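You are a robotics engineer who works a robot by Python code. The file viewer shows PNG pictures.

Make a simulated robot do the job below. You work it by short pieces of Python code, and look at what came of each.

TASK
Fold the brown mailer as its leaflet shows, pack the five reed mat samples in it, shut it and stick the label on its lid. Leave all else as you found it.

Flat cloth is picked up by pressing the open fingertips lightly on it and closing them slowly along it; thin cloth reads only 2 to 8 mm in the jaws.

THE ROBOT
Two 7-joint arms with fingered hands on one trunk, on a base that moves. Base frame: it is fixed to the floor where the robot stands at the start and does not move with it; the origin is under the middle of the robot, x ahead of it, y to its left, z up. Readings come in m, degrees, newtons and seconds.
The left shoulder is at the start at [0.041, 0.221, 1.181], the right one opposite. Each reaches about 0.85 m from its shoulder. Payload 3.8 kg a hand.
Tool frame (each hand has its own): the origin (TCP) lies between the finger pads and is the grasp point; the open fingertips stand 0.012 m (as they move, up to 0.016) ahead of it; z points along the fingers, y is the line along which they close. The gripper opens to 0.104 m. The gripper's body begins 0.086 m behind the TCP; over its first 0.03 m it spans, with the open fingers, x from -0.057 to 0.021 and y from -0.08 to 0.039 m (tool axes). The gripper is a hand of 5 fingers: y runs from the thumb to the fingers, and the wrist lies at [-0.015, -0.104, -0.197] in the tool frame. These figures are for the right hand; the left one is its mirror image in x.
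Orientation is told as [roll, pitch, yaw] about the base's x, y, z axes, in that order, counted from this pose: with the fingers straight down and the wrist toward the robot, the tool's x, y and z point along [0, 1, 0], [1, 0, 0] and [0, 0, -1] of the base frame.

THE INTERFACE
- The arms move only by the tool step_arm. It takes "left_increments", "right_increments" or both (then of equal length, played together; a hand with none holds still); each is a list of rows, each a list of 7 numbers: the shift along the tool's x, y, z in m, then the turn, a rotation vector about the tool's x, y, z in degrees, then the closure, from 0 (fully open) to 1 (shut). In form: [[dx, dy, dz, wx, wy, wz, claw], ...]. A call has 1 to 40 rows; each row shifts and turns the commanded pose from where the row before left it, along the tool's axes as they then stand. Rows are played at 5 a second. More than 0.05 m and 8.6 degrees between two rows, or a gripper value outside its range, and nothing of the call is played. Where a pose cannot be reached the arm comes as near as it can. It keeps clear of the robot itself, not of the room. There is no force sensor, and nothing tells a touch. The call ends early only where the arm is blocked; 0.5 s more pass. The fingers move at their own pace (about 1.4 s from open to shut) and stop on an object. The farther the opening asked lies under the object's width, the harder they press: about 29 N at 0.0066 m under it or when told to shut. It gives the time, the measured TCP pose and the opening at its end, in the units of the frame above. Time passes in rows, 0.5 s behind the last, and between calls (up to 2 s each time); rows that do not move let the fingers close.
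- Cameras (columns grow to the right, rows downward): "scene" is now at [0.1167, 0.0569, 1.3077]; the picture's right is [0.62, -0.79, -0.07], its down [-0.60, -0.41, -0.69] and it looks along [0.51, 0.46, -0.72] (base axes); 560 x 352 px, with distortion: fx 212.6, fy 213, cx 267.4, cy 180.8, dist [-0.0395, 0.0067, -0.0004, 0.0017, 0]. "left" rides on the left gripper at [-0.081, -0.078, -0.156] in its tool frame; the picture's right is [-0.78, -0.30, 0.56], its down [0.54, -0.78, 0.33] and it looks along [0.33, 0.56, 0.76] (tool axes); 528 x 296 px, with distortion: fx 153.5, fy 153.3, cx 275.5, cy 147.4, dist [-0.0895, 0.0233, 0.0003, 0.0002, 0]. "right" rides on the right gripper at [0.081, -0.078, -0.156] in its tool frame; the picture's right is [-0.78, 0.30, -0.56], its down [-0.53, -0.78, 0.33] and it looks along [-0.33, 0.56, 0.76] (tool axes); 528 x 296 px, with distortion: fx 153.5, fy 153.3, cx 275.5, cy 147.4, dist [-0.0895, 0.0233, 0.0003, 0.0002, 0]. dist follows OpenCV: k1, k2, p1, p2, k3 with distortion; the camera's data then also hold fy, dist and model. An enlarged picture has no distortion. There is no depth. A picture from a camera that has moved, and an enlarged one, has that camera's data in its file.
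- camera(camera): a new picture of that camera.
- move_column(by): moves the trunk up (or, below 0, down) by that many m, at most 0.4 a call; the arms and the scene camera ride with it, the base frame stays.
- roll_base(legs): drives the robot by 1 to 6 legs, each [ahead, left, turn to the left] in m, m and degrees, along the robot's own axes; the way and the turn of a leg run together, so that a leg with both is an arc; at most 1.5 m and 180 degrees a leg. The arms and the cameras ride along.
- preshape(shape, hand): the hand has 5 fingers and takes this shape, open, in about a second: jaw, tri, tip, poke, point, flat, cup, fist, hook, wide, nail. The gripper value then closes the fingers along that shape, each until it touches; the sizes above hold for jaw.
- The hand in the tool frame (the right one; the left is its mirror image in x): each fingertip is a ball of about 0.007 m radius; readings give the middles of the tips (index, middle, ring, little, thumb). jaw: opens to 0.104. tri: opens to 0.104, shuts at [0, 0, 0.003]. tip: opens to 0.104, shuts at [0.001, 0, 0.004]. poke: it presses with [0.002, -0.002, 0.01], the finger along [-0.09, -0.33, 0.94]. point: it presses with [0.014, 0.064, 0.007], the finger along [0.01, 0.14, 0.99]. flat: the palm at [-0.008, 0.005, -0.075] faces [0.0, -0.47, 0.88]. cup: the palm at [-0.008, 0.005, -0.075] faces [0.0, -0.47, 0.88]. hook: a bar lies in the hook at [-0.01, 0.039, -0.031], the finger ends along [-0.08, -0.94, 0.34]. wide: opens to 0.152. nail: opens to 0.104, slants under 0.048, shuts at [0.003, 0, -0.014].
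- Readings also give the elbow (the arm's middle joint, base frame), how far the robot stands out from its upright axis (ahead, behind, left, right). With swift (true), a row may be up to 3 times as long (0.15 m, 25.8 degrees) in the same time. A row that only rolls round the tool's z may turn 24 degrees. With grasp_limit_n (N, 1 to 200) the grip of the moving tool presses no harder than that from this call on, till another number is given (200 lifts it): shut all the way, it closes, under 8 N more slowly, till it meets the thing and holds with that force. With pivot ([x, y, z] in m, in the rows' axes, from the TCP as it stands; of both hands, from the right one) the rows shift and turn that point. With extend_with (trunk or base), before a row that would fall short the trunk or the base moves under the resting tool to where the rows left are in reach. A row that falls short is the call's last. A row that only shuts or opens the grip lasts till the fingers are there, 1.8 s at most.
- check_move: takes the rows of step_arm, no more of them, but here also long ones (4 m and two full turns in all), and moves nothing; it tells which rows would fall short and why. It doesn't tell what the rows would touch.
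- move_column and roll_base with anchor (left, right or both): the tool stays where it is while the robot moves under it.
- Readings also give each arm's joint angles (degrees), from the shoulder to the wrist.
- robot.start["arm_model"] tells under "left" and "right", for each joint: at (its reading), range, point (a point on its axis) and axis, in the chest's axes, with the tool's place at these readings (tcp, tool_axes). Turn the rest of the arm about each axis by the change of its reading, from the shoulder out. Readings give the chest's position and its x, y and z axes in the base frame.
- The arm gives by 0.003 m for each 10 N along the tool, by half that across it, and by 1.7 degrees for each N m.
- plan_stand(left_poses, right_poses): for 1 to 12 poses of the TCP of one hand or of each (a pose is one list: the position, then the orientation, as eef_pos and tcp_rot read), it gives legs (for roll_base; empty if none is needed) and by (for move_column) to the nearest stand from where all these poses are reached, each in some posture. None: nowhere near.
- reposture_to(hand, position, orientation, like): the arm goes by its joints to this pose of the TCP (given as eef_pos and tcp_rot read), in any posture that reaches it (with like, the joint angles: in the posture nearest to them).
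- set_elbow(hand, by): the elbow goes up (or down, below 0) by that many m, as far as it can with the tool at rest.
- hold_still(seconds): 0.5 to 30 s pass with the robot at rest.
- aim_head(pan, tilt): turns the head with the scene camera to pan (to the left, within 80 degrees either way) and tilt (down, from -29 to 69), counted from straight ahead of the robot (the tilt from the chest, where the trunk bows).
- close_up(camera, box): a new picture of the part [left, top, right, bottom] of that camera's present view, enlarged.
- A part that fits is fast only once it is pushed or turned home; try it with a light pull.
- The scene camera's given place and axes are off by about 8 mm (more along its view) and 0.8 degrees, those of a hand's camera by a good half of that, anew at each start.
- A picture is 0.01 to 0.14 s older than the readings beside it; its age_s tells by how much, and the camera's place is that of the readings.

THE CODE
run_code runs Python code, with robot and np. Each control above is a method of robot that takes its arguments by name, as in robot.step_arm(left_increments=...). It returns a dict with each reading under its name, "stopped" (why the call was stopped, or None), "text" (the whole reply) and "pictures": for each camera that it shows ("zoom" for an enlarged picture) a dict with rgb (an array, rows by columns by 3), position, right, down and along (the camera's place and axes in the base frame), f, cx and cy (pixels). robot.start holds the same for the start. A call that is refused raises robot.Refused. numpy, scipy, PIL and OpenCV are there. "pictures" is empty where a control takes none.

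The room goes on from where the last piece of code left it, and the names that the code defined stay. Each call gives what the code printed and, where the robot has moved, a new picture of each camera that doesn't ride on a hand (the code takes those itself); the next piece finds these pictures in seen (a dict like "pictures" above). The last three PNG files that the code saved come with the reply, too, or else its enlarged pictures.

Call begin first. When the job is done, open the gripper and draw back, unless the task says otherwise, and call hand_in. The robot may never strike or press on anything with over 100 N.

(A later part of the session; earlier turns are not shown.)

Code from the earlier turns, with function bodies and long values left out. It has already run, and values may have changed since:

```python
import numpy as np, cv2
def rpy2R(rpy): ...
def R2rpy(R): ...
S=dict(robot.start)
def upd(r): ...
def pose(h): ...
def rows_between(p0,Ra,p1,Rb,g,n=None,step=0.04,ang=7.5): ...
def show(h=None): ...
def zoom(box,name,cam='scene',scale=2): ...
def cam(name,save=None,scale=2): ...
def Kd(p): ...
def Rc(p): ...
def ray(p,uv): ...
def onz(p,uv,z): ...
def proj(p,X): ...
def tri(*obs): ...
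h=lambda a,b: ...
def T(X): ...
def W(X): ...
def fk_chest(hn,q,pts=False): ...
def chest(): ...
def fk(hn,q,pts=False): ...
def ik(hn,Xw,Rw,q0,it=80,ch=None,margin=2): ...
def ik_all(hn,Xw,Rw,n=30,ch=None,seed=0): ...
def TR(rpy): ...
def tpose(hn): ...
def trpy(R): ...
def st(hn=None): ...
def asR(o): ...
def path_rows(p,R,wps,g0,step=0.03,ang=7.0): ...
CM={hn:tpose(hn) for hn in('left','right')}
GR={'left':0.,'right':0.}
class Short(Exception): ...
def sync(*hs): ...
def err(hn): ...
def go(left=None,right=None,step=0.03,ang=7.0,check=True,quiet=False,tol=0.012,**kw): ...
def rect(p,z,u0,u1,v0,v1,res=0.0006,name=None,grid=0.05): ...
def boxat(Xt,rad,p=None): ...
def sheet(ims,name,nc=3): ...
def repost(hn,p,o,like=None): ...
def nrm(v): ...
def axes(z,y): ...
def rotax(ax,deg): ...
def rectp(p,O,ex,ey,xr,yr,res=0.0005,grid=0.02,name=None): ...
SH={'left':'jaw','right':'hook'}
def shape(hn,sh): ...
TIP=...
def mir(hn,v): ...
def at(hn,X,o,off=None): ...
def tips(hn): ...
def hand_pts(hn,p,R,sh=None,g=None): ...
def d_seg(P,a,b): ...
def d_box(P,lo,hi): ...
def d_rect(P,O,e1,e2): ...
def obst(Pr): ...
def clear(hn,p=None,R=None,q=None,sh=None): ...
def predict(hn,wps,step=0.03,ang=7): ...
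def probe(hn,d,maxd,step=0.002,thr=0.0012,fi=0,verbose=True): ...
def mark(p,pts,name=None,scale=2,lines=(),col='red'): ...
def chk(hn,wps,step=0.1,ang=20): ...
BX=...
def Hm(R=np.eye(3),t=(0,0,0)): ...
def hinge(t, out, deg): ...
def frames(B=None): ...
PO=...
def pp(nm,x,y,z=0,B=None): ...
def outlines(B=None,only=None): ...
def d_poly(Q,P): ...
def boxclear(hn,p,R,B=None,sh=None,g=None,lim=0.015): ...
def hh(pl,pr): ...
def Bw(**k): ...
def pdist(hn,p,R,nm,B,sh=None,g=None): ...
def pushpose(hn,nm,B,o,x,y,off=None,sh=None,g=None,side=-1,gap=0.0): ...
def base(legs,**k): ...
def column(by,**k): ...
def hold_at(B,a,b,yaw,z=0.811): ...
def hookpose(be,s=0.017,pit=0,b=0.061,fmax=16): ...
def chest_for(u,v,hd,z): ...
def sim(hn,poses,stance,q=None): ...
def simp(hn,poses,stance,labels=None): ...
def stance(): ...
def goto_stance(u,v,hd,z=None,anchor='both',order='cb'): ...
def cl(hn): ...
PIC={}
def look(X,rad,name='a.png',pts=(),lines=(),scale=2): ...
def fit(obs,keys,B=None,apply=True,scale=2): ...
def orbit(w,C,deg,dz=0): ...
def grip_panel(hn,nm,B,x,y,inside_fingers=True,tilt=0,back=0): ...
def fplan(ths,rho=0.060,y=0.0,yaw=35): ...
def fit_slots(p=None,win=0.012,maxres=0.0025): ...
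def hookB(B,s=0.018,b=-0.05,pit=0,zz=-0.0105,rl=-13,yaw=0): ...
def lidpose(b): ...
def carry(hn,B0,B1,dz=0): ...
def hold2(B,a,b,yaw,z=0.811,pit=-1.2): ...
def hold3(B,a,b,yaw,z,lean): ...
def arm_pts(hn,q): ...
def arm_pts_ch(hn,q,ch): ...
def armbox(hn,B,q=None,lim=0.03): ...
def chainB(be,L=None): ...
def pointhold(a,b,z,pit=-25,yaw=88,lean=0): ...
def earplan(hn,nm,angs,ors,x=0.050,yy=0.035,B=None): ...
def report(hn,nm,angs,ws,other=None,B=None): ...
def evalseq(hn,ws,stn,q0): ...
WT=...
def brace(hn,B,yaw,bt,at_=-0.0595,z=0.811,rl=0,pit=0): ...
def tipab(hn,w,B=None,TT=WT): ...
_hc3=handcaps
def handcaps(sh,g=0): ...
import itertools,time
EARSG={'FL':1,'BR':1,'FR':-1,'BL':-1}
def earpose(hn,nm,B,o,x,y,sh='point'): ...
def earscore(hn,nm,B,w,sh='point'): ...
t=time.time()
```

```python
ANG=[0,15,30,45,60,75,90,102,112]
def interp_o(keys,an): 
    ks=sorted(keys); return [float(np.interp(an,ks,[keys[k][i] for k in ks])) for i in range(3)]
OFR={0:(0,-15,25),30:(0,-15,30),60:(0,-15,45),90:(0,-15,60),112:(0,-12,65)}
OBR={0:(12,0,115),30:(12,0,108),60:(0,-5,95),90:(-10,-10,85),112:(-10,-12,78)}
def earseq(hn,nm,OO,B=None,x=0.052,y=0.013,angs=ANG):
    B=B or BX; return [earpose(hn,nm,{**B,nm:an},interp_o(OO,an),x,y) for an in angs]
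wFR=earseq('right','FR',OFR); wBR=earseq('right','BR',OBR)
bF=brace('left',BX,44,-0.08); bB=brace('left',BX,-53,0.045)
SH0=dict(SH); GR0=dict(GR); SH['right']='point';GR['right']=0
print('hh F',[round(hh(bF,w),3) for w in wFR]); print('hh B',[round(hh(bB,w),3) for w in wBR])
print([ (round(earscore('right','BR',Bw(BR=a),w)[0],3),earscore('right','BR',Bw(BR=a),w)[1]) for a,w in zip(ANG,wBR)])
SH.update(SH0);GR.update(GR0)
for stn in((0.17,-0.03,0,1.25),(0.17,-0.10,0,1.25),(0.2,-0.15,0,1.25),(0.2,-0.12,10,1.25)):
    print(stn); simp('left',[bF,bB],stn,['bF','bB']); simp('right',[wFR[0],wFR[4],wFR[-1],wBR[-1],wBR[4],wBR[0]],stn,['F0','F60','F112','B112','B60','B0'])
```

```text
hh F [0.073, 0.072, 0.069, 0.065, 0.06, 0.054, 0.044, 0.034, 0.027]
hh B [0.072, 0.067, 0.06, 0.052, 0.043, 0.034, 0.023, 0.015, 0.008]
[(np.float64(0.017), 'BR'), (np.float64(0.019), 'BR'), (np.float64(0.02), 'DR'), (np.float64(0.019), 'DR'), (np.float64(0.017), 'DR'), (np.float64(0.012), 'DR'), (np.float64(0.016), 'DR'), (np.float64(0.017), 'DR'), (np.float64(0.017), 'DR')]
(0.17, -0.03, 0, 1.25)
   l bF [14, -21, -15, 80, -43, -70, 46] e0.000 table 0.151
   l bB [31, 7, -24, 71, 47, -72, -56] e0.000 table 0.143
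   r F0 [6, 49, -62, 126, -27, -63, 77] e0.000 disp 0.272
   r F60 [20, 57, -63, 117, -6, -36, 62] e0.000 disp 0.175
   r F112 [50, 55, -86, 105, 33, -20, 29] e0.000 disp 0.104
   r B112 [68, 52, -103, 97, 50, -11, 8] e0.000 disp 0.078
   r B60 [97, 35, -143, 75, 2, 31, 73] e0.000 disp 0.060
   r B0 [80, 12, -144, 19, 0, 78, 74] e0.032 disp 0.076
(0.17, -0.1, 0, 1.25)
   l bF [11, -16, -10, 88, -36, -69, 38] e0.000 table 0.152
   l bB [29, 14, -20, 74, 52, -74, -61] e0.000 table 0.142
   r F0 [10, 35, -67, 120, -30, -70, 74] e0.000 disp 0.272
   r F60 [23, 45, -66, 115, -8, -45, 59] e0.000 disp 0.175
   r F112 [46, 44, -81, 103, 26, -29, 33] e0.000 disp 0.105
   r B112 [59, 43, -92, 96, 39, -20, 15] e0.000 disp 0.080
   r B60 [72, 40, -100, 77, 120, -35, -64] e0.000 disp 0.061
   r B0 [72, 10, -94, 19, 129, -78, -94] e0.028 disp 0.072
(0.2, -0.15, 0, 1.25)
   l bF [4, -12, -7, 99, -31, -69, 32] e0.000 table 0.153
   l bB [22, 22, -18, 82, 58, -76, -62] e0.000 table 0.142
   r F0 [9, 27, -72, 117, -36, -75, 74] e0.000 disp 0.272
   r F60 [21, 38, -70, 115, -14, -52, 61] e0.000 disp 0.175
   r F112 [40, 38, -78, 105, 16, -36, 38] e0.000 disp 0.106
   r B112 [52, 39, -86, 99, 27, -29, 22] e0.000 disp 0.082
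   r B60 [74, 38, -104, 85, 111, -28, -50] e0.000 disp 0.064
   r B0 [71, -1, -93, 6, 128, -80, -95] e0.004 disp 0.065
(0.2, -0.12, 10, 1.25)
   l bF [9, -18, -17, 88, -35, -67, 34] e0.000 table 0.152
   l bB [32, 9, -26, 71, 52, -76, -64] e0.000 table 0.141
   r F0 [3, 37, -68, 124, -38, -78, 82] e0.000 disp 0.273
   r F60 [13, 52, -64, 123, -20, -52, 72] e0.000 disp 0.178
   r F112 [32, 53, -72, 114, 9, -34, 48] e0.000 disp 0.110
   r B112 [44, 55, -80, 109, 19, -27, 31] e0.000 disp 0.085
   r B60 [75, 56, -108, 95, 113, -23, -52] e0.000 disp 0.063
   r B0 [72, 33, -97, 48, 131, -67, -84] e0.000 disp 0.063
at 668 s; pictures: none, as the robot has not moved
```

```python
OBR={0:(8,-6,98),30:(6,-6,95),60:(2,-10,88),90:(0,-14,82),112:(0,-16,78)}
wBR=earseq('right','BR',OBR); bB=brace('left',BX,-53,0.05)
SH0=dict(SH); GR0=dict(GR); SH['right']='point';GR['right']=0
print('hh B',[round(hh(bB,w),3) for w in wBR])
for a,w in zip(ANG,wBR): print(a,boxclear('right',*w,Bw(BR=a),lim=0.015),round(earscore('right','BR',Bw(BR=a),w)[0],3),{k:round(v,3) for k,v in obst(hand_pts('right',*w)).items() if v<0.05})
SH.update(SH0);GR.update(GR0)
for stn in((0.17,-0.10,0,1.25),(0.2,-0.15,0,1.25),(0.2,-0.15,8,1.25)):
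    print(stn); simp('left',[bF,bB],stn,['bF','bB']); simp('right',[wFR[0],wFR[4],wFR[-1],wBR[-1],wBR[4],wBR[0]],stn,['F0','F60','F112','B112','B60','B0'])
print(S['stands out'])
```

```text
hh B [0.076, 0.071, 0.065, 0.057, 0.048, 0.038, 0.028, 0.019, 0.011]
0 {'BR': (1, (12, 63, 1)), 'SR': (8, (12, 63, 1))} 0.004 {'disp': np.float64(0.014), 'table': np.float64(0.008)}
15 {'BR': (1, (12, 63, 1)), 'SR': (5, (12, 63, 1))} 0.008 {'disp': np.float64(0.018), 'table': np.float64(0.009)}
30 {'BR': (1, (12, 63, 1)), 'SR': (6, (12, 63, 1))} 0.011 {'disp': np.float64(0.021), 'table': np.float64(0.01)}
45 {'BR': (1, (12, 63, 1)), 'SR': (7, (12, 63, 1))} 0.009 {'disp': np.float64(0.019), 'table': np.float64(0.011)}
60 {'BR': (1, (12, 63, 1)), 'SR': (8, (12, 63, 1))} 0.005 {'disp': np.float64(0.015), 'table': np.float64(0.012)}
75 {'BR': (0, (12, 63, 1)), 'SR': (9, (12, 63, 1))} 0.003 {'disp': np.float64(0.013), 'table': np.float64(0.013)}
90 {'base': (10, (12, 63, 1)), 'BR': (0, (12, 63, 1)), 'SR': (9, (12, 63, 1))} 0.007 {'disp': np.float64(0.017), 'table': np.float64(0.013)}
102 {'base': (10, (12, 63, 1)), 'BR': (0, (12, 63, 1)), 'SR': (10, (12, 63, 1))} 0.012 {'disp': np.float64(0.022), 'table': np.float64(0.014)}
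112 {'base': (9, (12, 63, 1)), 'BR': (0, (12, 63, 1)), 'SR': (14, (12, 63, 1))} 0.014 {'disp': np.float64(0.026), 'table': np.float64(0.013)}
(0.17, -0.1, 0, 1.25)
   l bF [11, -16, -10, 88, -36, -69, 38] e0.000 table 0.152
   l bB [29, 14, -20, 73, 53, -75, -61] e0.000 table 0.142
   r F0 [10, 35, -67, 120, -30, -70, 74] e0.000 disp 0.272
   r F60 [23, 45, -66, 115, -8, -45, 59] e0.000 disp 0.175
   r F112 [46, 44, -81, 103, 26, -29, 33] e0.000 disp 0.105
   r B112 [83, 37, -125, 88, 72, 4, 8] e0.000 disp 0.047
   r B60 [96, 29, -145, 80, 29, 22, 59] e0.000 disp 0.047
   r B0 [86, 17, -145, 43, 11, 53, 78] e0.000 disp 0.047
(0.2, -0.15, 0, 1.25)
   l bF [4, -12, -7, 99, -31, -69, 32] e0.000 table 0.153
   l bB [23, 22, -17, 82, 58, -76, -62] e0.000 table 0.142
   r F0 [9, 27, -72, 117, -36, -75, 74] e0.000 disp 0.272
   r F60 [21, 38, -70, 115, -14, -52, 61] e0.000 disp 0.175
   r F112 [40, 38, -78, 105, 16, -36, 38] e0.000 disp 0.106
   r B112 [62, 39, -98, 93, 48, -13, 15] e0.000 disp 0.049
   r B60 [98, 25, -145, 88, 47, 14, 44] e0.000 disp 0.051
   r B0 [91, 18, -143, 58, 9, 42, 80] e0.000 disp 0.047
(0.2, -0.15, 8, 1.25)
   l bF [8, -14, -13, 92, -31, -68, 32] e0.000 table 0.153
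   l bB [31, 14, -24, 72, 56, -77, -66] e0.000 table 0.141
   r F0 [6, 30, -70, 120, -38, -79, 79] e0.000 disp 0.273
   r F60 [17, 44, -67, 120, -19, -55, 68] e0.000 disp 0.177
   r F112 [35, 46, -74, 111, 10, -37, 45] e0.000 disp 0.109
   r B112 [54, 49, -89, 100, 36, -15, 25] e0.000 disp 0.052
   r B60 [98, 38, -145, 95, 57, 11, 30] e0.000 disp 0.055
   r B0 [94, 31, -144, 69, 9, 36, 78] e0.000 disp 0.047
[0.547, 0.348, 0.424, 0.351]
at 668 s; pictures: none, as the robot has not moved
```

```python
p,R=CM['right']
w1=(p+[0,0,0.02],R); w2=(p+[-0.005,0,0.11],R); w3=([0.56,-0.10,0.93],[0,-10,40]); w4=([0.46,-0.13,0.90],[0,-15,8])
for w in(w1,w2,w3,w4): print(boxclear('right',np.array(w[0]),asR(w[1]),lim=0.02))
predict('right',[w1,w2,w3,w4])
go(right=[w1,w2],step=0.02)
go(right=[w3,w4])
shape('right','point')
print(np.array(S['right_fingertips']))
look([0.70,0.02,0.84],0.28,'a.png',lines=outlines())
```

```text
{'base': (12, (0, -46, 2)), 'F': (3, (6, 39, -58))}
{}
{}
{}
right q [  72.   48. -126.  142.  -13.  -88.  108.] emax 0.0235 elbow [ 0.39 -0.45  1.16] {'roller': 0.396, 'post': 0.375, 'frame': 0.369, 'leaflet': 0.182, 'disp': 0.167, 'table': 0.016}
right T [0.6584 0.0376 0.9179] [-8.  -1.4 85.9] w 0.0763 q [74, 24, -88, 86, 85, -46, -32] el [ 0.46 -0.34  1.16] t 670.7
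   err mm [-0.5  0.9 -1.6] deg [-0.1  0.   0.1]
Traceback (most recent call last):
  File "code119", line 7, in <module>
    go(right=[w3,w4])
    ~~^^^^^^^^^^^^^^^
  File "code12", line 24, in go
    raise Short('CHECK (chunk %d): '%i+t)
Short: CHECK (chunk 0): right hand would fall short: row 11, 12 (row 11: joint 4 at its end (1 is at the shoulder); short by 0.02 m and 6.0 degrees; the last pose is in reach with the trunk moved by 0.05 m; with extend_with the robot looks for a place from which the rows are in reach)
right fingertips at the last pose, as now bent (base frame): [[0.508, 0.098, 0.907], [0.517, 0.084, 0.907], [0.526, 0.069, 0.911], [0.531, 0.055, 0.925], [0.435, 0.045, 0.884]]
at 671 s; pictures: scene
```

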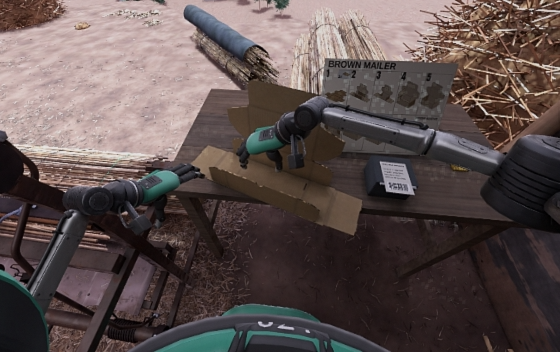

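```python
go(right=[([0.57,-0.10,0.93],[0,-10,45]),([0.53,-0.13,0.92],[0,-12,25])])
shape('right','point')
print(np.array(S['right_fingertips']))
p,R=CM['left']
go(left=[([0.55,0.20,0.95],[0,-8,-5])])
goto_stance(0.18,-0.14,4,None,anchor=None)
sync(); print(stance())
upd(robot.aim_head(pan=14,tilt=48))
look([0.70,0.02,0.86],0.28,'a.png',lines=outlines())
```

```text
right T [ 0.5294 -0.13    0.9189] [ -0.  -12.2  25. ] w 0.0763 q [45, 67, -79, 140, 8, -55, 66] el [ 0.3  -0.51  1.15] t 673.0
   err mm [-0.6  0.  -1.1] deg [ 0.1 -0.2  0. ]
[[ 0.0138  0.065  -0.0011]
 [-0.0102 -0.0081 -0.0521]
 [-0.025  -0.0106 -0.0563]
 [-0.0379 -0.0111 -0.0609]
 [ 0.0198  0.034  -0.0281]]
left T [0.549  0.1988 0.9481] [-0.1 -8.  -4.9] w 0.1518 q [-16, 17, 5, 142, 16, -78, 6] el [0.13 0.28 0.98] t 676.6
   err mm [-1.  -1.2 -1.9] deg [-0.1  0.   0.1]
base None [ 0.181 -0.143  0.   ] 3.9
left err [0. 0. 0.] [0. 0. 0.] {}
right err [0. 0. 0.] [0. 0. 0.] {}
left T [0.5443 0.1112 0.9485] [ 0.1 -8.  -1.2] w 0.1518 q [-16, 17, 5, 142, 16, -78, 6] el [0.12 0.16 0.98] t 678.4
right T [ 0.5467 -0.2193  0.9185] [  0.  -12.1  28.9] w 0.0 q [45, 67, -79, 140, 8, -55, 66] el [ 0.34 -0.61  1.15] t 678.4
(np.float64(0.1808814073520271), np.float64(-0.1434751772061985), 3.8999999999999986, 1.2524)
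at 679 s; pictures: scene, a.png
```

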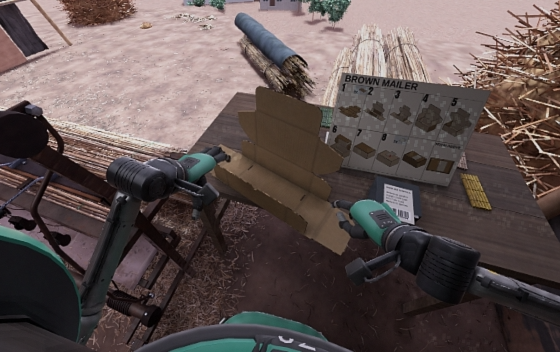

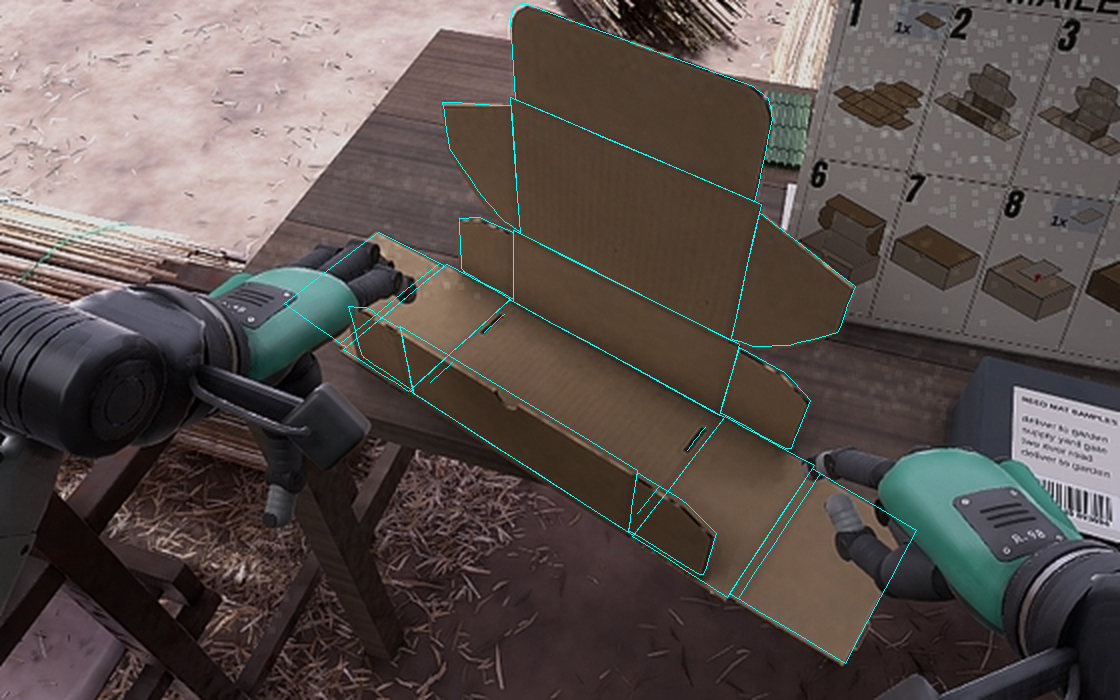

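```python
BX['F']=90
w0=brace('left',BX,52,-0.085,at_=-0.052,z=0.91); w1=brace('left',BX,52,-0.085,at_=-0.052,z=0.822)
for w in(w0,w1): print(boxclear('left',*w,lim=0.02),tipab('left',w).tolist(), hh(w,CM['right']))
predict('left',[(w0[0]+[-0.03,0.02,0.03],w0[1]),w0,w1])
go(left=[(w0[0]+[-0.03,0.02,0.03],w0[1]),w0])
look([0.68,-0.01,0.86],0.2,'a.png',lines=outlines())
```

```text
{'F': (19, (-4, -82, -11)), 'L': (15, (-7, 85, -34))} [[0.0518, 0.0429, 0.1085], [0.0344, 0.0484, 0.1033], [0.0233, 0.0609, 0.1088], [0.0029, 0.064, 0.1223], [-0.052, -0.085, 0.106]] 0.10613910830664926
{'base': (8, (10, 76, -9)), 'F': (10, (-4, -82, -11)), 'B': (11, (-7, 85, -34))} [[0.0518, 0.0429, 0.0205], [0.0344, 0.0484, 0.0153], [0.0233, 0.0609, 0.0208], [0.0029, 0.064, 0.0343], [-0.052, -0.085, 0.018]] 0.062924925367361
left q [ 13.  -5. -20.  91. -29. -77.  49.] emax 0.0001 elbow [0.27 0.05 0.97] {'roller': 0.276, 'post': 0.283, 'frame': 0.318, 'leaflet': 0.152, 'disp': 0.172, 'table': 0.012}
left T [0.6815 0.0036 0.8985] [-0.1  0.1 32.7] w 0.1518 q [26, 12, -35, 101, -9, -96, 60] el [0.33 0.13 1.  ] t 681.5
   err mm [-0.2  1.8 -0.1] deg [-0.1  0.  -0.1]
at 681 s; pictures: scene, a.png
```

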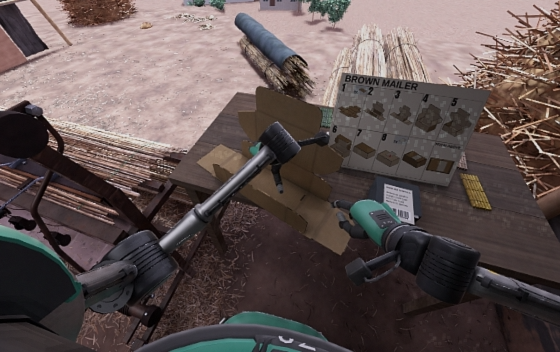

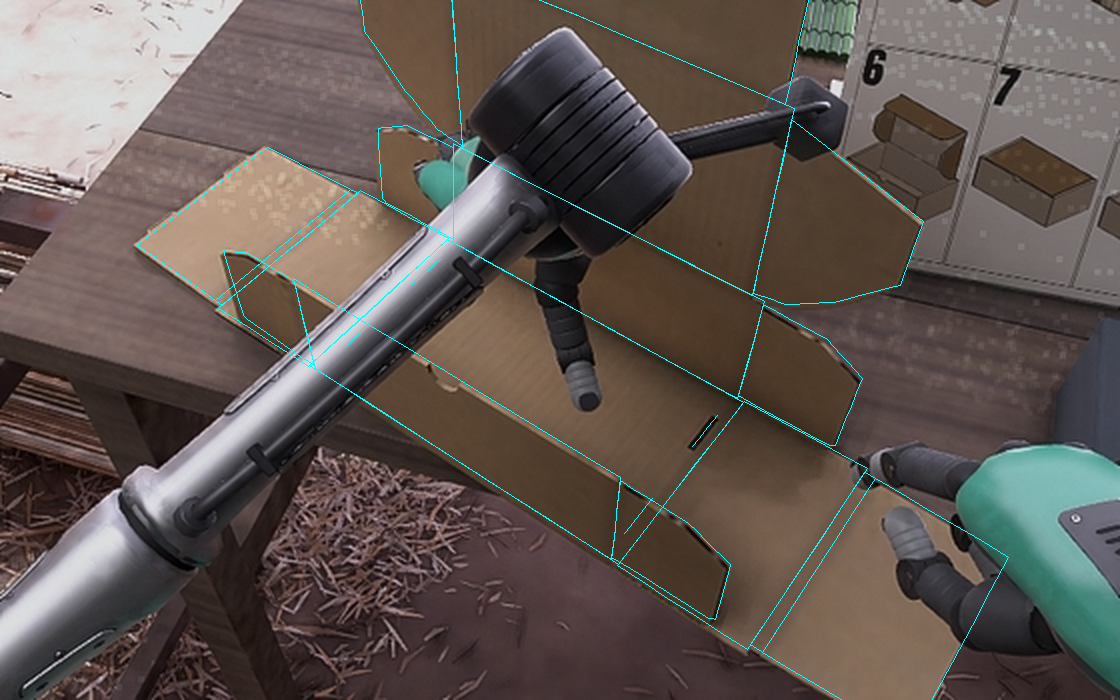

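```python
w2=brace('left',BX,43,-0.078,at_=-0.0605,z=0.818); w3=brace('left',BX,43,-0.078,at_=-0.0605,z=0.8105)
go(left=[w1],step=0.02,quiet=True)
print(np.array(S['left_fingertips'])-WT*[-1,1,1])
go(left=[(*w2,None,4)],quiet=True); print(((np.array(S['left_fingertips'])-WT*[-1,1,1])*1000).round(1).tolist())
go(left=[(*w3,None,3)]); print(((np.array(S['left_fingertips'])-WT*[-1,1,1])*1000).round(1).tolist())
wFR=earseq('right','FR',OFR,y=0.016)
wa=earpose('right','FR',Bw(FR=-20),OFR[0],0.052,0.016)
wb=(wa[0]+[-0.01,0,0.10],wa[1])
print(boxclear('right',*wa,lim=0.02),boxclear('right',*wb,lim=0.02)); predict('right',[wb,wa]+wFR)
go(right=[wb,wa],step=0.02)
look([0.62,-0.06,0.84],0.16,'a.png',lines=outlines())
```

```text
[[ 0.      0.      0.    ]
 [ 0.0002  0.0063 -0.0045]
 [ 0.0004  0.0033 -0.0027]
 [-0.0002  0.0065 -0.0077]
 [ 0.0026 -0.0025 -0.0038]]
[[0.6, -0.9, -0.1], [0.2, 6.3, -4.5], [0.4, 3.3, -2.7], [-0.2, 6.5, -7.7], [2.8, -0.7, -4.2]]
left T [0.683  0.0008 0.7989] [ 0.1  0.2 24.1] w 0.1519 q [22, 15, -38, 91, -8, -77, 59] el [0.3  0.14 0.99] t 685.0
   err mm [ 0.4  0.6 -0.2] deg [0.  0.2 0.3]
[[1.2, 0.4, -1.2], [0.2, 6.3, -4.5], [0.4, 3.3, -2.7], [-0.2, 6.5, -7.7], [4.7, -2.7, -3.8]]
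{'FR': (17, (12, 63, 1))} {}
right q [ 59.  43. -99. 106.   9. -32.  62.] emax 0.0000 elbow [ 0.42 -0.53  1.12] {'roller': 0.466, 'post': 0.471, 'frame': 0.514, 'leaflet': 0.181, 'disp': 0.085, 'table': 0.012}
right T [ 0.488  -0.1203  0.8058] [  0.2 -15.1   5.7] w 0.0 q [30, 31, -92, 118, -26, -87, 91] el [ 0.35 -0.48  1.01] t 688.3
   err mm [-0.7 -0.3  1.1] deg [ 0.2 -0.1 -0. ]
at 688 s; pictures: scene, a.png
```

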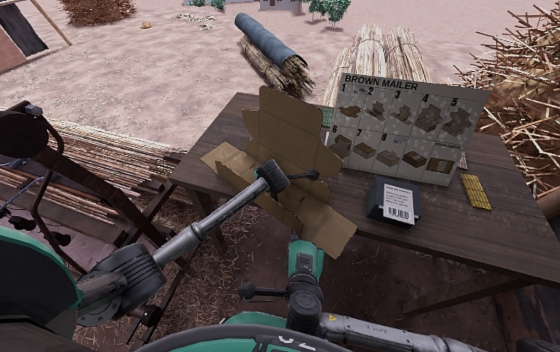

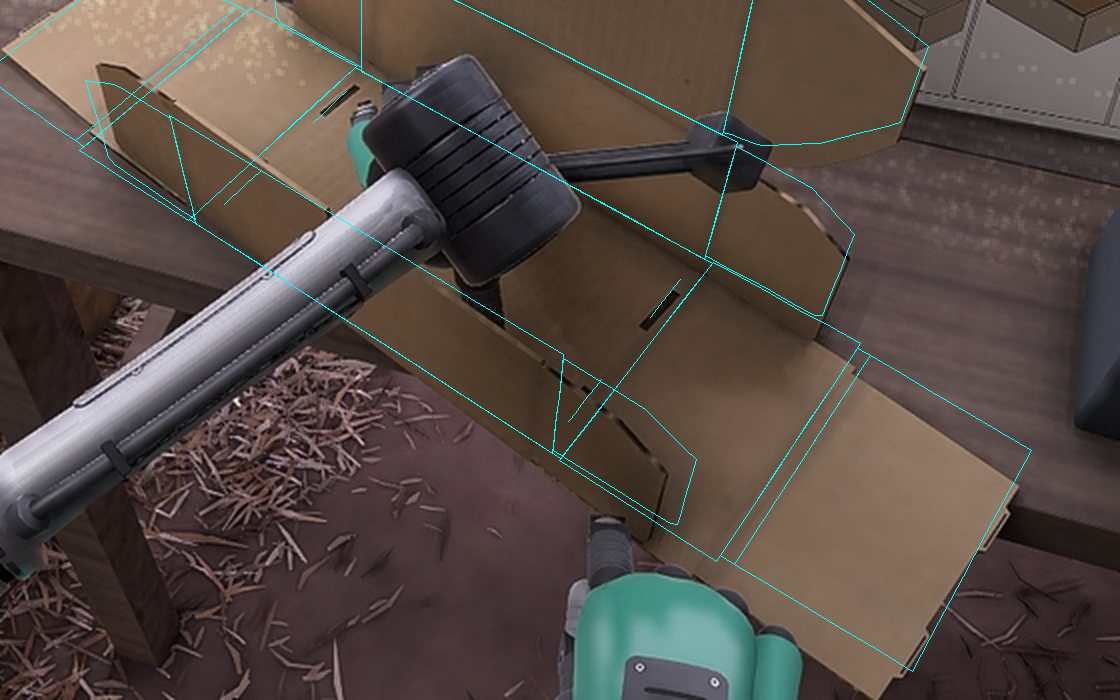

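```python
WT=np.array([[0.0066,0.0827,-0.0139],[-0.0107,0.0826,-0.0132],[-0.0274,0.0826,-0.0169],[-0.0448,0.0757,-0.0354],[0.0009,-0.0845,-0.0152]])
pa=PIC['a.png']
obs=[(pa,'base',0.0368,-0.110,660,310),(pa,'base',0.0368,0.110,340,101),(pa,'SR3',0.082,0.064,1017,487),(pa,'SR3',0.082,-0.064,897,666),(pa,'SL3',0.082,0.064,3,49),
 (pa,'FR',0.0654,-0.066,668,474),(pa,'FL',0.0654,0.066,98,65),(pa,'BR',0.0654,0.066,849,258),(pa,'BR',0.062,0.003,817,338)]
fit(obs,['u','v','yaw','F','B'])
mark(pa,[],'a.png',2,outlines())
print(tipab('left',tpose('left')))
```

```text
{'u': 0.6953, 'v': 0.0171, 'yaw': -22.5811, 'F': 86.3827, 'B': 90.9534} rms px 7.9
[[ 0.0566  0.0358  0.0088]
 [ 0.0397  0.0429  0.0037]
 [ 0.0298  0.0564  0.0092]
 [ 0.0098  0.0614  0.0228]
 [-0.0587 -0.0819  0.0066]]
at 688 s; pictures: a.png
```

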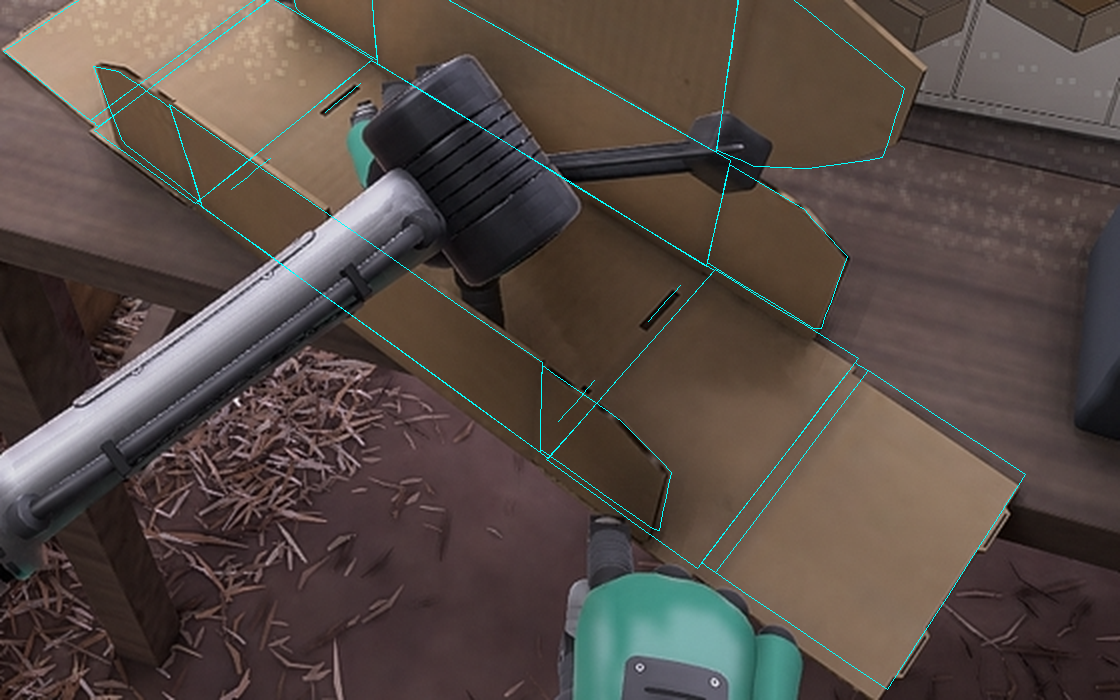

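```python
BX.update(F=88,B=87,u=0.694,yaw=-22.8)
wFR=earseq('right','FR',OFR,y=0.017,x=0.050)
go(right=[(*wFR[0],None,3),(*wFR[1],None,4),(*wFR[2],None,4),(*wFR[3],None,4)])
print(np.array(S['right_fingertips'][0]),((np.array(S['left_fingertips'])-WT*[-1,1,1])*1000).round(1).tolist())
look([0.62,-0.06,0.84],0.16,'a.png',lines=outlines(Bw(FR=45)))
```

```text
right T [ 0.5385 -0.1377  0.8074] [ -0.  -15.1  14.7] w 0.0 q [36, 38, -89, 118, -19, -72, 86] el [ 0.36 -0.51  1.04] t 691.7
   err mm [-0.8  1.   0.8] deg [ 0.  -0.1  0. ]
[ 0.014   0.0642 -0.0006] [[1.9, -0.5, 0.2], [0.0, 0.0, 0.0], [0.0, 0.0, 0.0], [0.8, 1.0, -1.5], [1.8, 0.9, 0.6]]
at 692 s; pictures: scene, a.png
```

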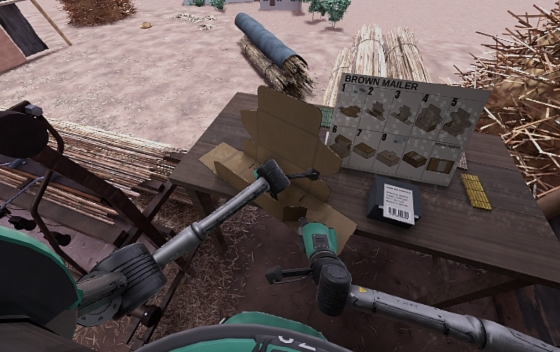

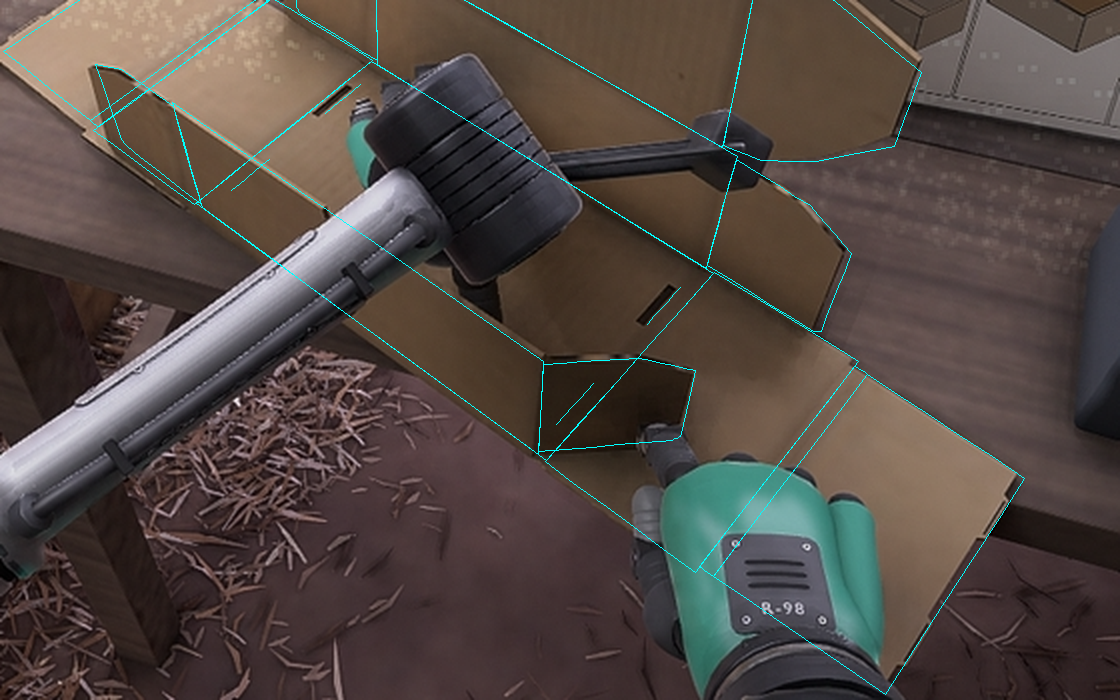

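```python
BX['u']+=0.001;BX['v']+=0.003
wFR=earseq('right','FR',OFR,y=0.017,x=0.050)
print([round(hh(CM['left'],w),3) for w in wFR])
go(right=[(*wFR[4],None,4),(*wFR[5],None,4),(*wFR[6],None,4),(*wFR[7],None,3)])
print(np.array(S['right_fingertips'][0]),((np.array(S['left_fingertips'])-WT*[-1,1,1])*1000).round(1).tolist())
look([0.62,-0.06,0.84],0.16,'a.png',lines=outlines(Bw(FR=102)))
```

```text
[0.066, 0.065, 0.063, 0.059, 0.054, 0.049, 0.038, 0.028, 0.021]
right T [ 0.5951 -0.1256  0.8099] [ -0.4 -13.5  39.9] w 0.0959 q [52, 43, -94, 110, 1, -40, 68] el [ 0.41 -0.53  1.1 ] t 695.2
   err mm [-0.   0.6  0.7] deg [-0.2 -0.4 -0.1]
[0.0146 0.0619 0.0004] [[0.7, -0.2, -0.8], [0.0, 0.0, 0.0], [0.0, 0.0, 0.0], [0.8, 1.0, -1.5], [3.7, 0.2, -2.1]]
at 695 s; pictures: scene, a.png
```

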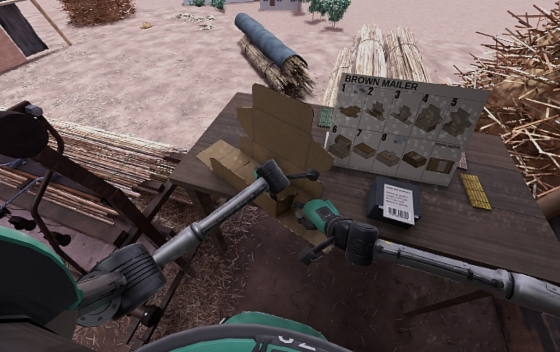

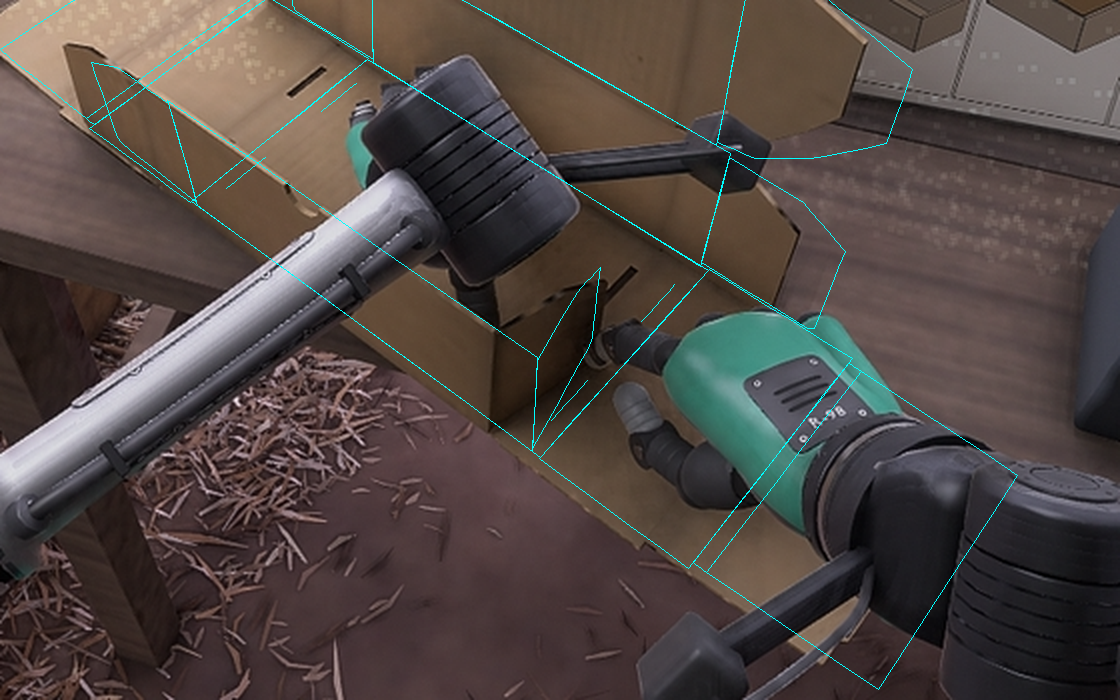

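```python
pa=PIC['a.png']
obs=[(pa,'base',0.0368,-0.110,620,286),(pa,'base',0.0368,0.110,308,81),(pa,'FL',0.0654,0.066,65,45),(pa,'BR',0.0654,0.066,799,232),(pa,'BR',0.062,0.003,773,308),
 (pa,'F',0.0845,0.1134,495,330),(pa,'F',0.0,0.1134,491,428),(pa,'FR',0.0654,-0.066,606,280),(pa,'DR',0.0745,0.103,866,41)]
fit(obs,['u','v','yaw','F','B','FR','L'],B=Bw(FR=75))
mark(pa,[],'a.png',2,outlines())
print(tipab('left',tpose('left')))
for an in(90,102,112): print(boxclear('left',*tpose('left'),Bw(FR=an),lim=0.01))
```

```text
{'u': 0.701, 'v': 0.0409, 'yaw': -22.9976, 'F': 89.2135, 'B': 87.8184, 'FR': 77.9721, 'L': 1.1032} rms px 1.9
[[ 0.0599  0.0121  0.0082]
 [ 0.043   0.019   0.0031]
 [ 0.033   0.0325  0.0086]
 [ 0.013   0.0374  0.0222]
 [-0.0548 -0.1063  0.0069]]
{'base': (1, (11, 83, -13)), 'F': (3, (-1, -84, -15)), 'FR': (-1, (-1, -84, -15)), 'B': (1, (-7, 85, -34)), 'SR': (8, (-1, -84, -15))}
{'base': (1, (11, 83, -13)), 'F': (3, (-1, -84, -15)), 'FR': (-3, (-1, -84, -15)), 'B': (1, (-7, 85, -34)), 'SR': (8, (-1, -84, -15))}
{'base': (1, (11, 83, -13)), 'F': (3, (-1, -84, -15)), 'FR': (-6, (-1, -84, -15)), 'B': (1, (-7, 85, -34)), 'SR': (8, (-1, -84, -15))}
at 695 s; pictures: a.png
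```

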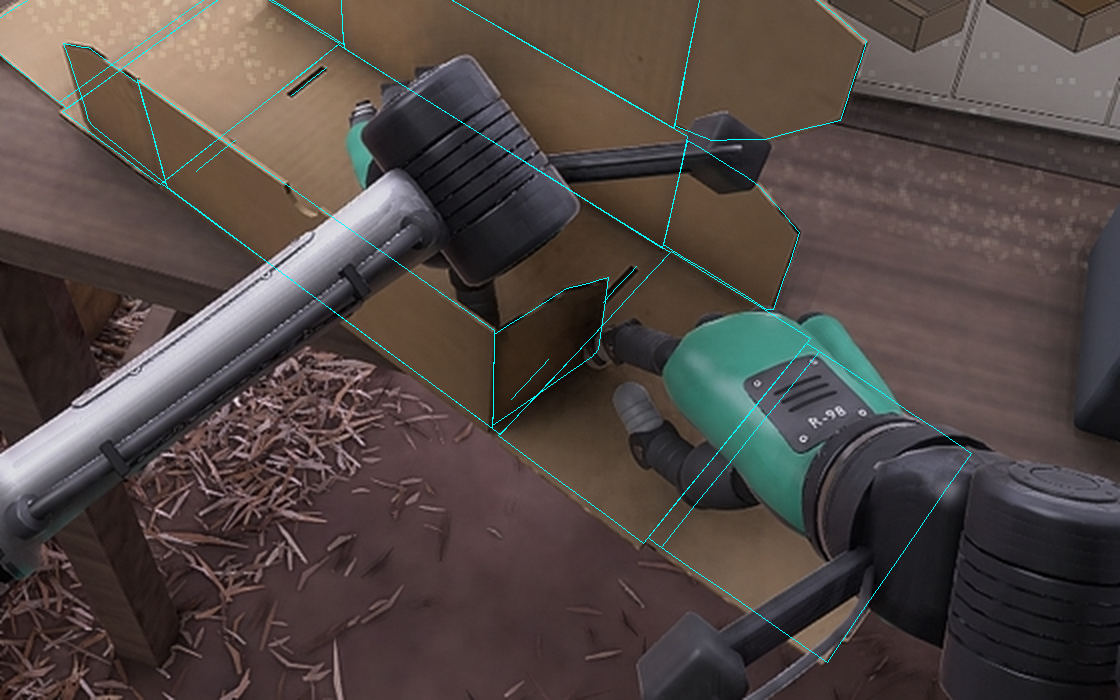

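```python
def shifted(B,da=0,db=0,**k):
    d=rotax([0,0,1],B['yaw'])@[da,db,0]; return {**B,'u':B['u']+d[0],'v':B['v']+d[1],**k}
ws=[earpose('right','FR',shifted(BX,0,db,FR=an),o,0.050,0.017) for an,db,o in((90,-0.001,(0,-18,62)),(101,-0.003,(2,-20,62)),(110,-0.005,(4,-22,62)))]
for w,an in zip(ws,(90,101,110)): print(round(hh(CM['left'],w),3),boxclear('right',*w,Bw(FR=an),lim=0.012))
```

```text
0.024 {'base': (11, (12, 63, 1)), 'FR': (2, (12, 63, 1)), 'SR': (10, (12, 63, 1))}
0.02 {'base': (10, (12, 63, 1)), 'FR': (4, (12, 63, 1)), 'SR': (10, (12, 63, 1))}
0.016 {'base': (10, (12, 63, 1)), 'FR': (6, (12, 63, 1)), 'SR': (11, (12, 63, 1))}
at 695 s; pictures: none, as the robot has not moved
```

```python
def dev(hn): return ((np.array(S[hn+'_fingertips'])-WT*([-1,1,1] if hn=='left' else [1,1,1]))*1000).round(1).tolist()
go(right=[(*w,None,4) for w in ws]); t0=S['time_s']
print(np.array(S['right_fingertips'][0]),dev('left'))
look([0.63,-0.04,0.84],0.14,'a.png',lines=outlines(shifted(BX,0,-0.005,FR=110)))
```

```text
right T [ 0.6018 -0.0991  0.7987] [  3.8 -22.   38.8] w 0.0 q [42, 40, -87, 104, -16, -32, 78] el [ 0.39 -0.52  1.06] t 698.0
   err mm [-1.2  1.6  0.6] deg [-0.1 -0.1 -0.3]
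[0.0149 0.0632 0.0008] [[0.7, -0.2, -0.8], [0.0, 0.0, 0.0], [0.0, 0.0, 0.0], [0.8, 1.0, -1.5], [0.6, -0.8, -2.0]]
at 698 s; pictures: scene, a.png
```

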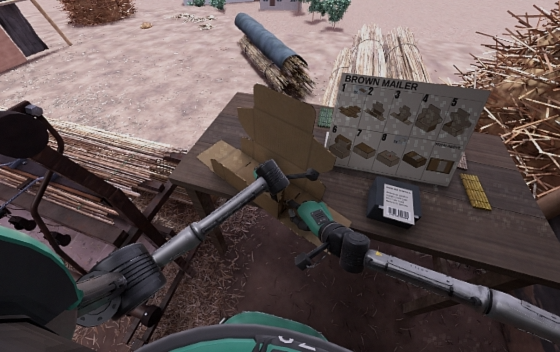

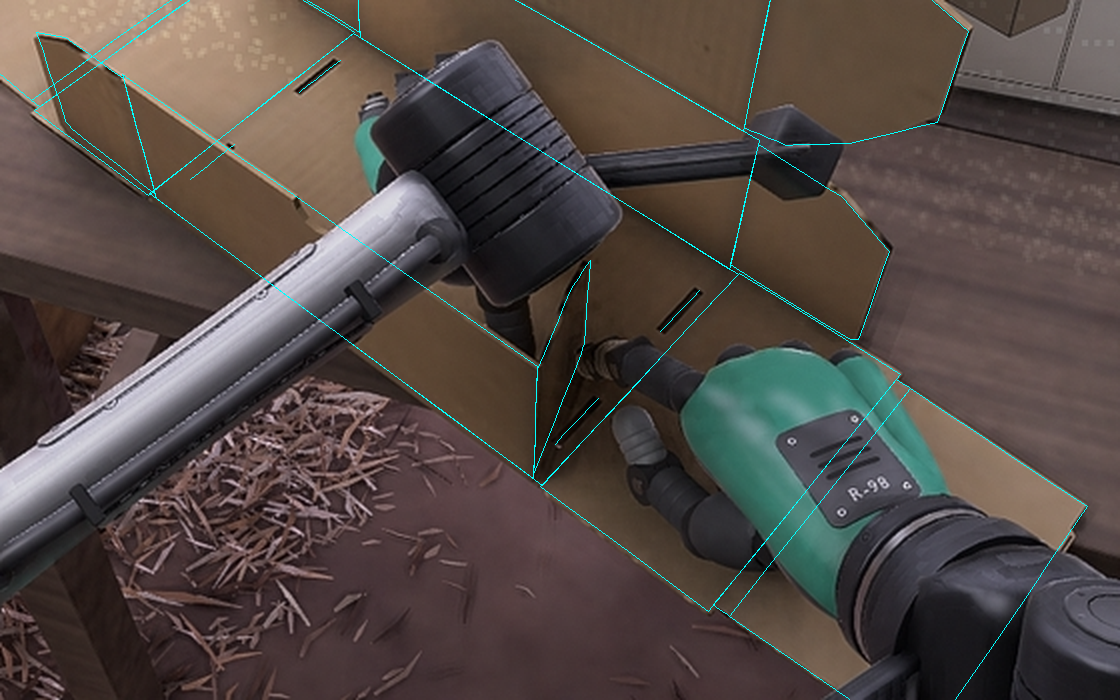

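```python
BX.update(shifted(BX,0,-0.005,FR=110))
upd(robot.hold_still(seconds=14)); print(S['time_s']-t0)
wr=[earpose('right','FR',Bw(FR=an),o,0.050,0.02) for an,o in((90,(2,-20,62)),(60,(0,-15,60)))]
go(right=[(*w,None,4) for w in wr])
look([0.63,-0.04,0.84],0.14,'a.png',lines=outlines(Bw(FR=86)))
```

```text
14.0
right T [ 0.5702 -0.1319  0.8093] [ -0.1 -15.   37. ] w 0.0959 q [46, 45, -92, 115, -8, -44, 73] el [ 0.39 -0.54  1.09] t 714.1
   err mm [-1.7  2.3  0.1] deg [-0.1 -0.1 -0. ]
at 714 s; pictures: scene, a.png
```

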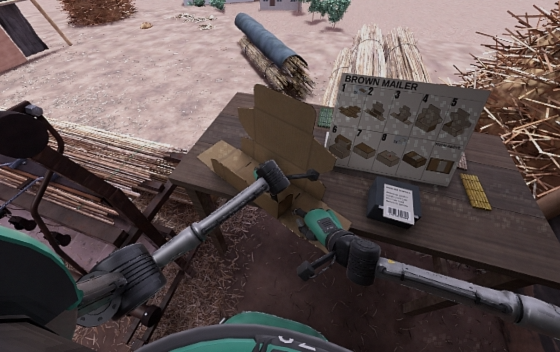

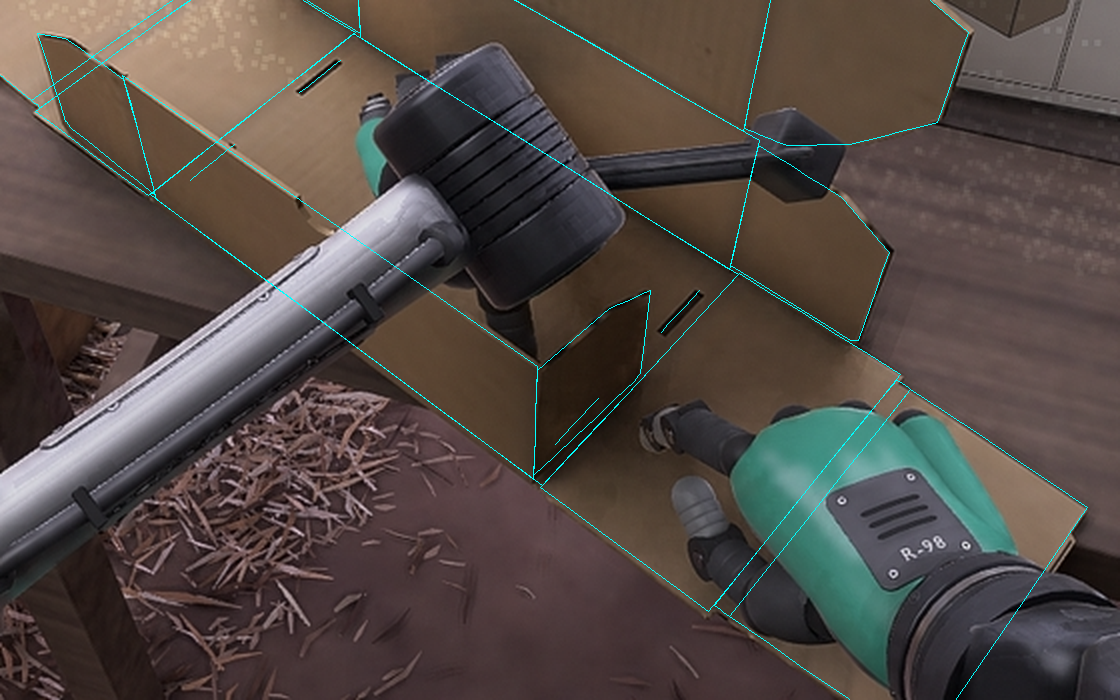

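```python
BX['FR']=86
p,R=CM['right']; go(right=[(p+[-0.015,-0.035,0.03],R)],quiet=True)
p,R=CM['left']; d=rotax([0,0,1],BX['yaw'])@[0.002,0.012,0]
go(left=[(p+[0,0,0.006],R,None,2),(p+d+[0,0,0.008],rotax([0,0,1],6)@R,None,3),(p+d+[0,0,0.11],rotax([0,0,1],6)@R)],step=0.02)
wm=(pp('base',-0.05,-0.02,0.11),asR([0,0,BX['yaw']]))
w0=brace('left',BX,-62,0.068,at_=-0.052,z=0.915); w1=brace('left',BX,-62,0.068,at_=-0.052,z=0.822)
for w in(wm,w0,w1,brace('left',BX,-56,0.055,at_=-0.0605,z=0.811),brace('left',BX,-54,0.05,at_=-0.0605,z=0.811)): print(boxclear('left',*w,lim=0.02),tipab('left',w).tolist(), round(hh(w,CM['right']),3))
predict('left',[wm,w0,w1])
OBR={0:(8,-2,98),30:(6,-2,95),60:(2,-4,88),90:(0,-10,82),112:(0,-14,78)}
wBR=earseq('right','BR',OBR,y=0.016,x=0.050); bB=brace('left',BX,-55,0.055,at_=-0.0605)
for a,w in zip(ANG,wBR): print(a,boxclear('right',*w,Bw(BR=a),lim=0.015),round(earscore('right','BR',Bw(BR=a),w)[0],3),{k:round(float(v),3) for k,v in obst(hand_pts('right',*w)).items() if v<0.05},round(hh(bB,w),3))
predict('right',wBR[4::-1]); 
```

```text
left T [0.6894 0.0113 0.9094] [-0.1  0.2 29.8] w 0.1518 q [28, 14, -34, 102, -6, -95, 56] el [0.33 0.14 1.  ] t 717.6
   err mm [0.3 0.8 0.3] deg [-0.2  0.1  0. ]
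{} [[0.0327, -0.0266, 0.1239], [0.0263, -0.0095, 0.1187], [0.0293, 0.007, 0.1242], [0.0192, 0.025, 0.1377], [-0.132, -0.0235, 0.1214]] 0.166
{'L': (1, (45, 78, -52))} [[0.0215, -0.0823, 0.1097], [0.0336, -0.0686, 0.1045], [0.0495, -0.0635, 0.11], [0.0607, -0.0462, 0.1235], [-0.0531, 0.0646, 0.1072]] 0.115
{'base': (9, (11, 83, -13)), 'F': (10, (-1, -84, -15)), 'L': (13, (45, 55, -69)), 'B': (-1, (45, 78, -52))} [[0.0215, -0.0823, 0.0167], [0.0336, -0.0686, 0.0115], [0.0495, -0.0635, 0.017], [0.0607, -0.0462, 0.0305], [-0.0531, 0.0646, 0.0142]] 0.099
{'base': (-2, (11, 83, -13)), 'F': (1, (-1, -85, -15)), 'L': (19, (45, 48, -74)), 'B': (-5, (45, 78, -52))} [[0.0283, -0.0868, 0.0057], [0.0389, -0.0719, 0.0005], [0.0542, -0.0652, 0.006], [0.0635, -0.0468, 0.0195], [-0.0613, 0.0515, 0.0032]] 0.1
{'base': (-2, (11, 83, -13)), 'F': (1, (-1, -84, -15)), 'L': (17, (45, 48, -74)), 'B': (-9, (45, 78, -52))} [[0.0332, -0.0886, 0.0057], [0.0432, -0.0734, 0.0005], [0.0584, -0.0661, 0.006], [0.067, -0.0474, 0.0195], [-0.0611, 0.0464, 0.0032]] 0.102
left q [ 41.  25. -38.  62.  77. -75. -78.] emax 0.0000 elbow [0.37 0.2  1.05] {'roller': 0.127, 'post': 0.141, 'frame': 0.303, 'leaflet': 0.11, 'disp': 0.232, 'table': 0.013}
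0 {'BR': (1, (12, 63, 1)), 'SR': (11, (12, 63, 1))} 0.012 {'disp': 0.031, 'table': 0.011} 0.075
15 {'BR': (1, (12, 63, 1)), 'SR': (8, (12, 63, 1))} 0.015 {'disp': 0.032, 'table': 0.012} 0.069
30 {'BR': (1, (12, 63, 1)), 'SR': (8, (12, 63, 1))} 0.018 {'disp': 0.034, 'table': 0.012} 0.062
45 {'BR': (1, (12, 63, 1)), 'SR': (9, (12, 63, 1))} 0.02 {'disp': 0.036, 'table': 0.013} 0.054
60 {'BR': (1, (12, 63, 1)), 'SR': (9, (12, 63, 1))} 0.019 {'disp': 0.04, 'table': 0.013} 0.044
75 {'BR': (0, (12, 63, 1)), 'SR': (10, (12, 63, 1))} 0.016 {'disp': 0.04, 'table': 0.014} 0.034
90 {'base': (11, (12, 63, 1)), 'BR': (0, (12, 63, 1)), 'DR': (14, (-42, 28, -87)), 'SR': (10, (12, 63, 1))} 0.013 {'disp': 0.045, 'table': 0.014} 0.022
102 {'base': (10, (12, 63, 1)), 'BR': (0, (12, 63, 1)), 'FR': (15, (12, 57, -16)), 'DR': (12, (-42, 28, -87)), 'SR': (11, (12, 63, 1))} 0.011 {'disp': 0.048, 'table': 0.014} 0.013
112 {'base': (10, (12, 63, 1)), 'BR': (0, (12, 63, 1)), 'FR': (12, (16, 32, -27)), 'DR': (10, (-42, 28, -87)), 'SR': (14, (12, 63, 1))} 0.009 {'table': 0.014} 0.005
right q [  94.   22. -144.   65.    5.   34.   88.] emax 0.0003 elbow [ 0.5  -0.44  1.23] {'roller': 0.607, 'post': 0.563, 'frame': 0.558, 'leaflet': 0.08, 'disp': 0.031, 'table': 0.011}
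at 718 s; pictures: scene
```

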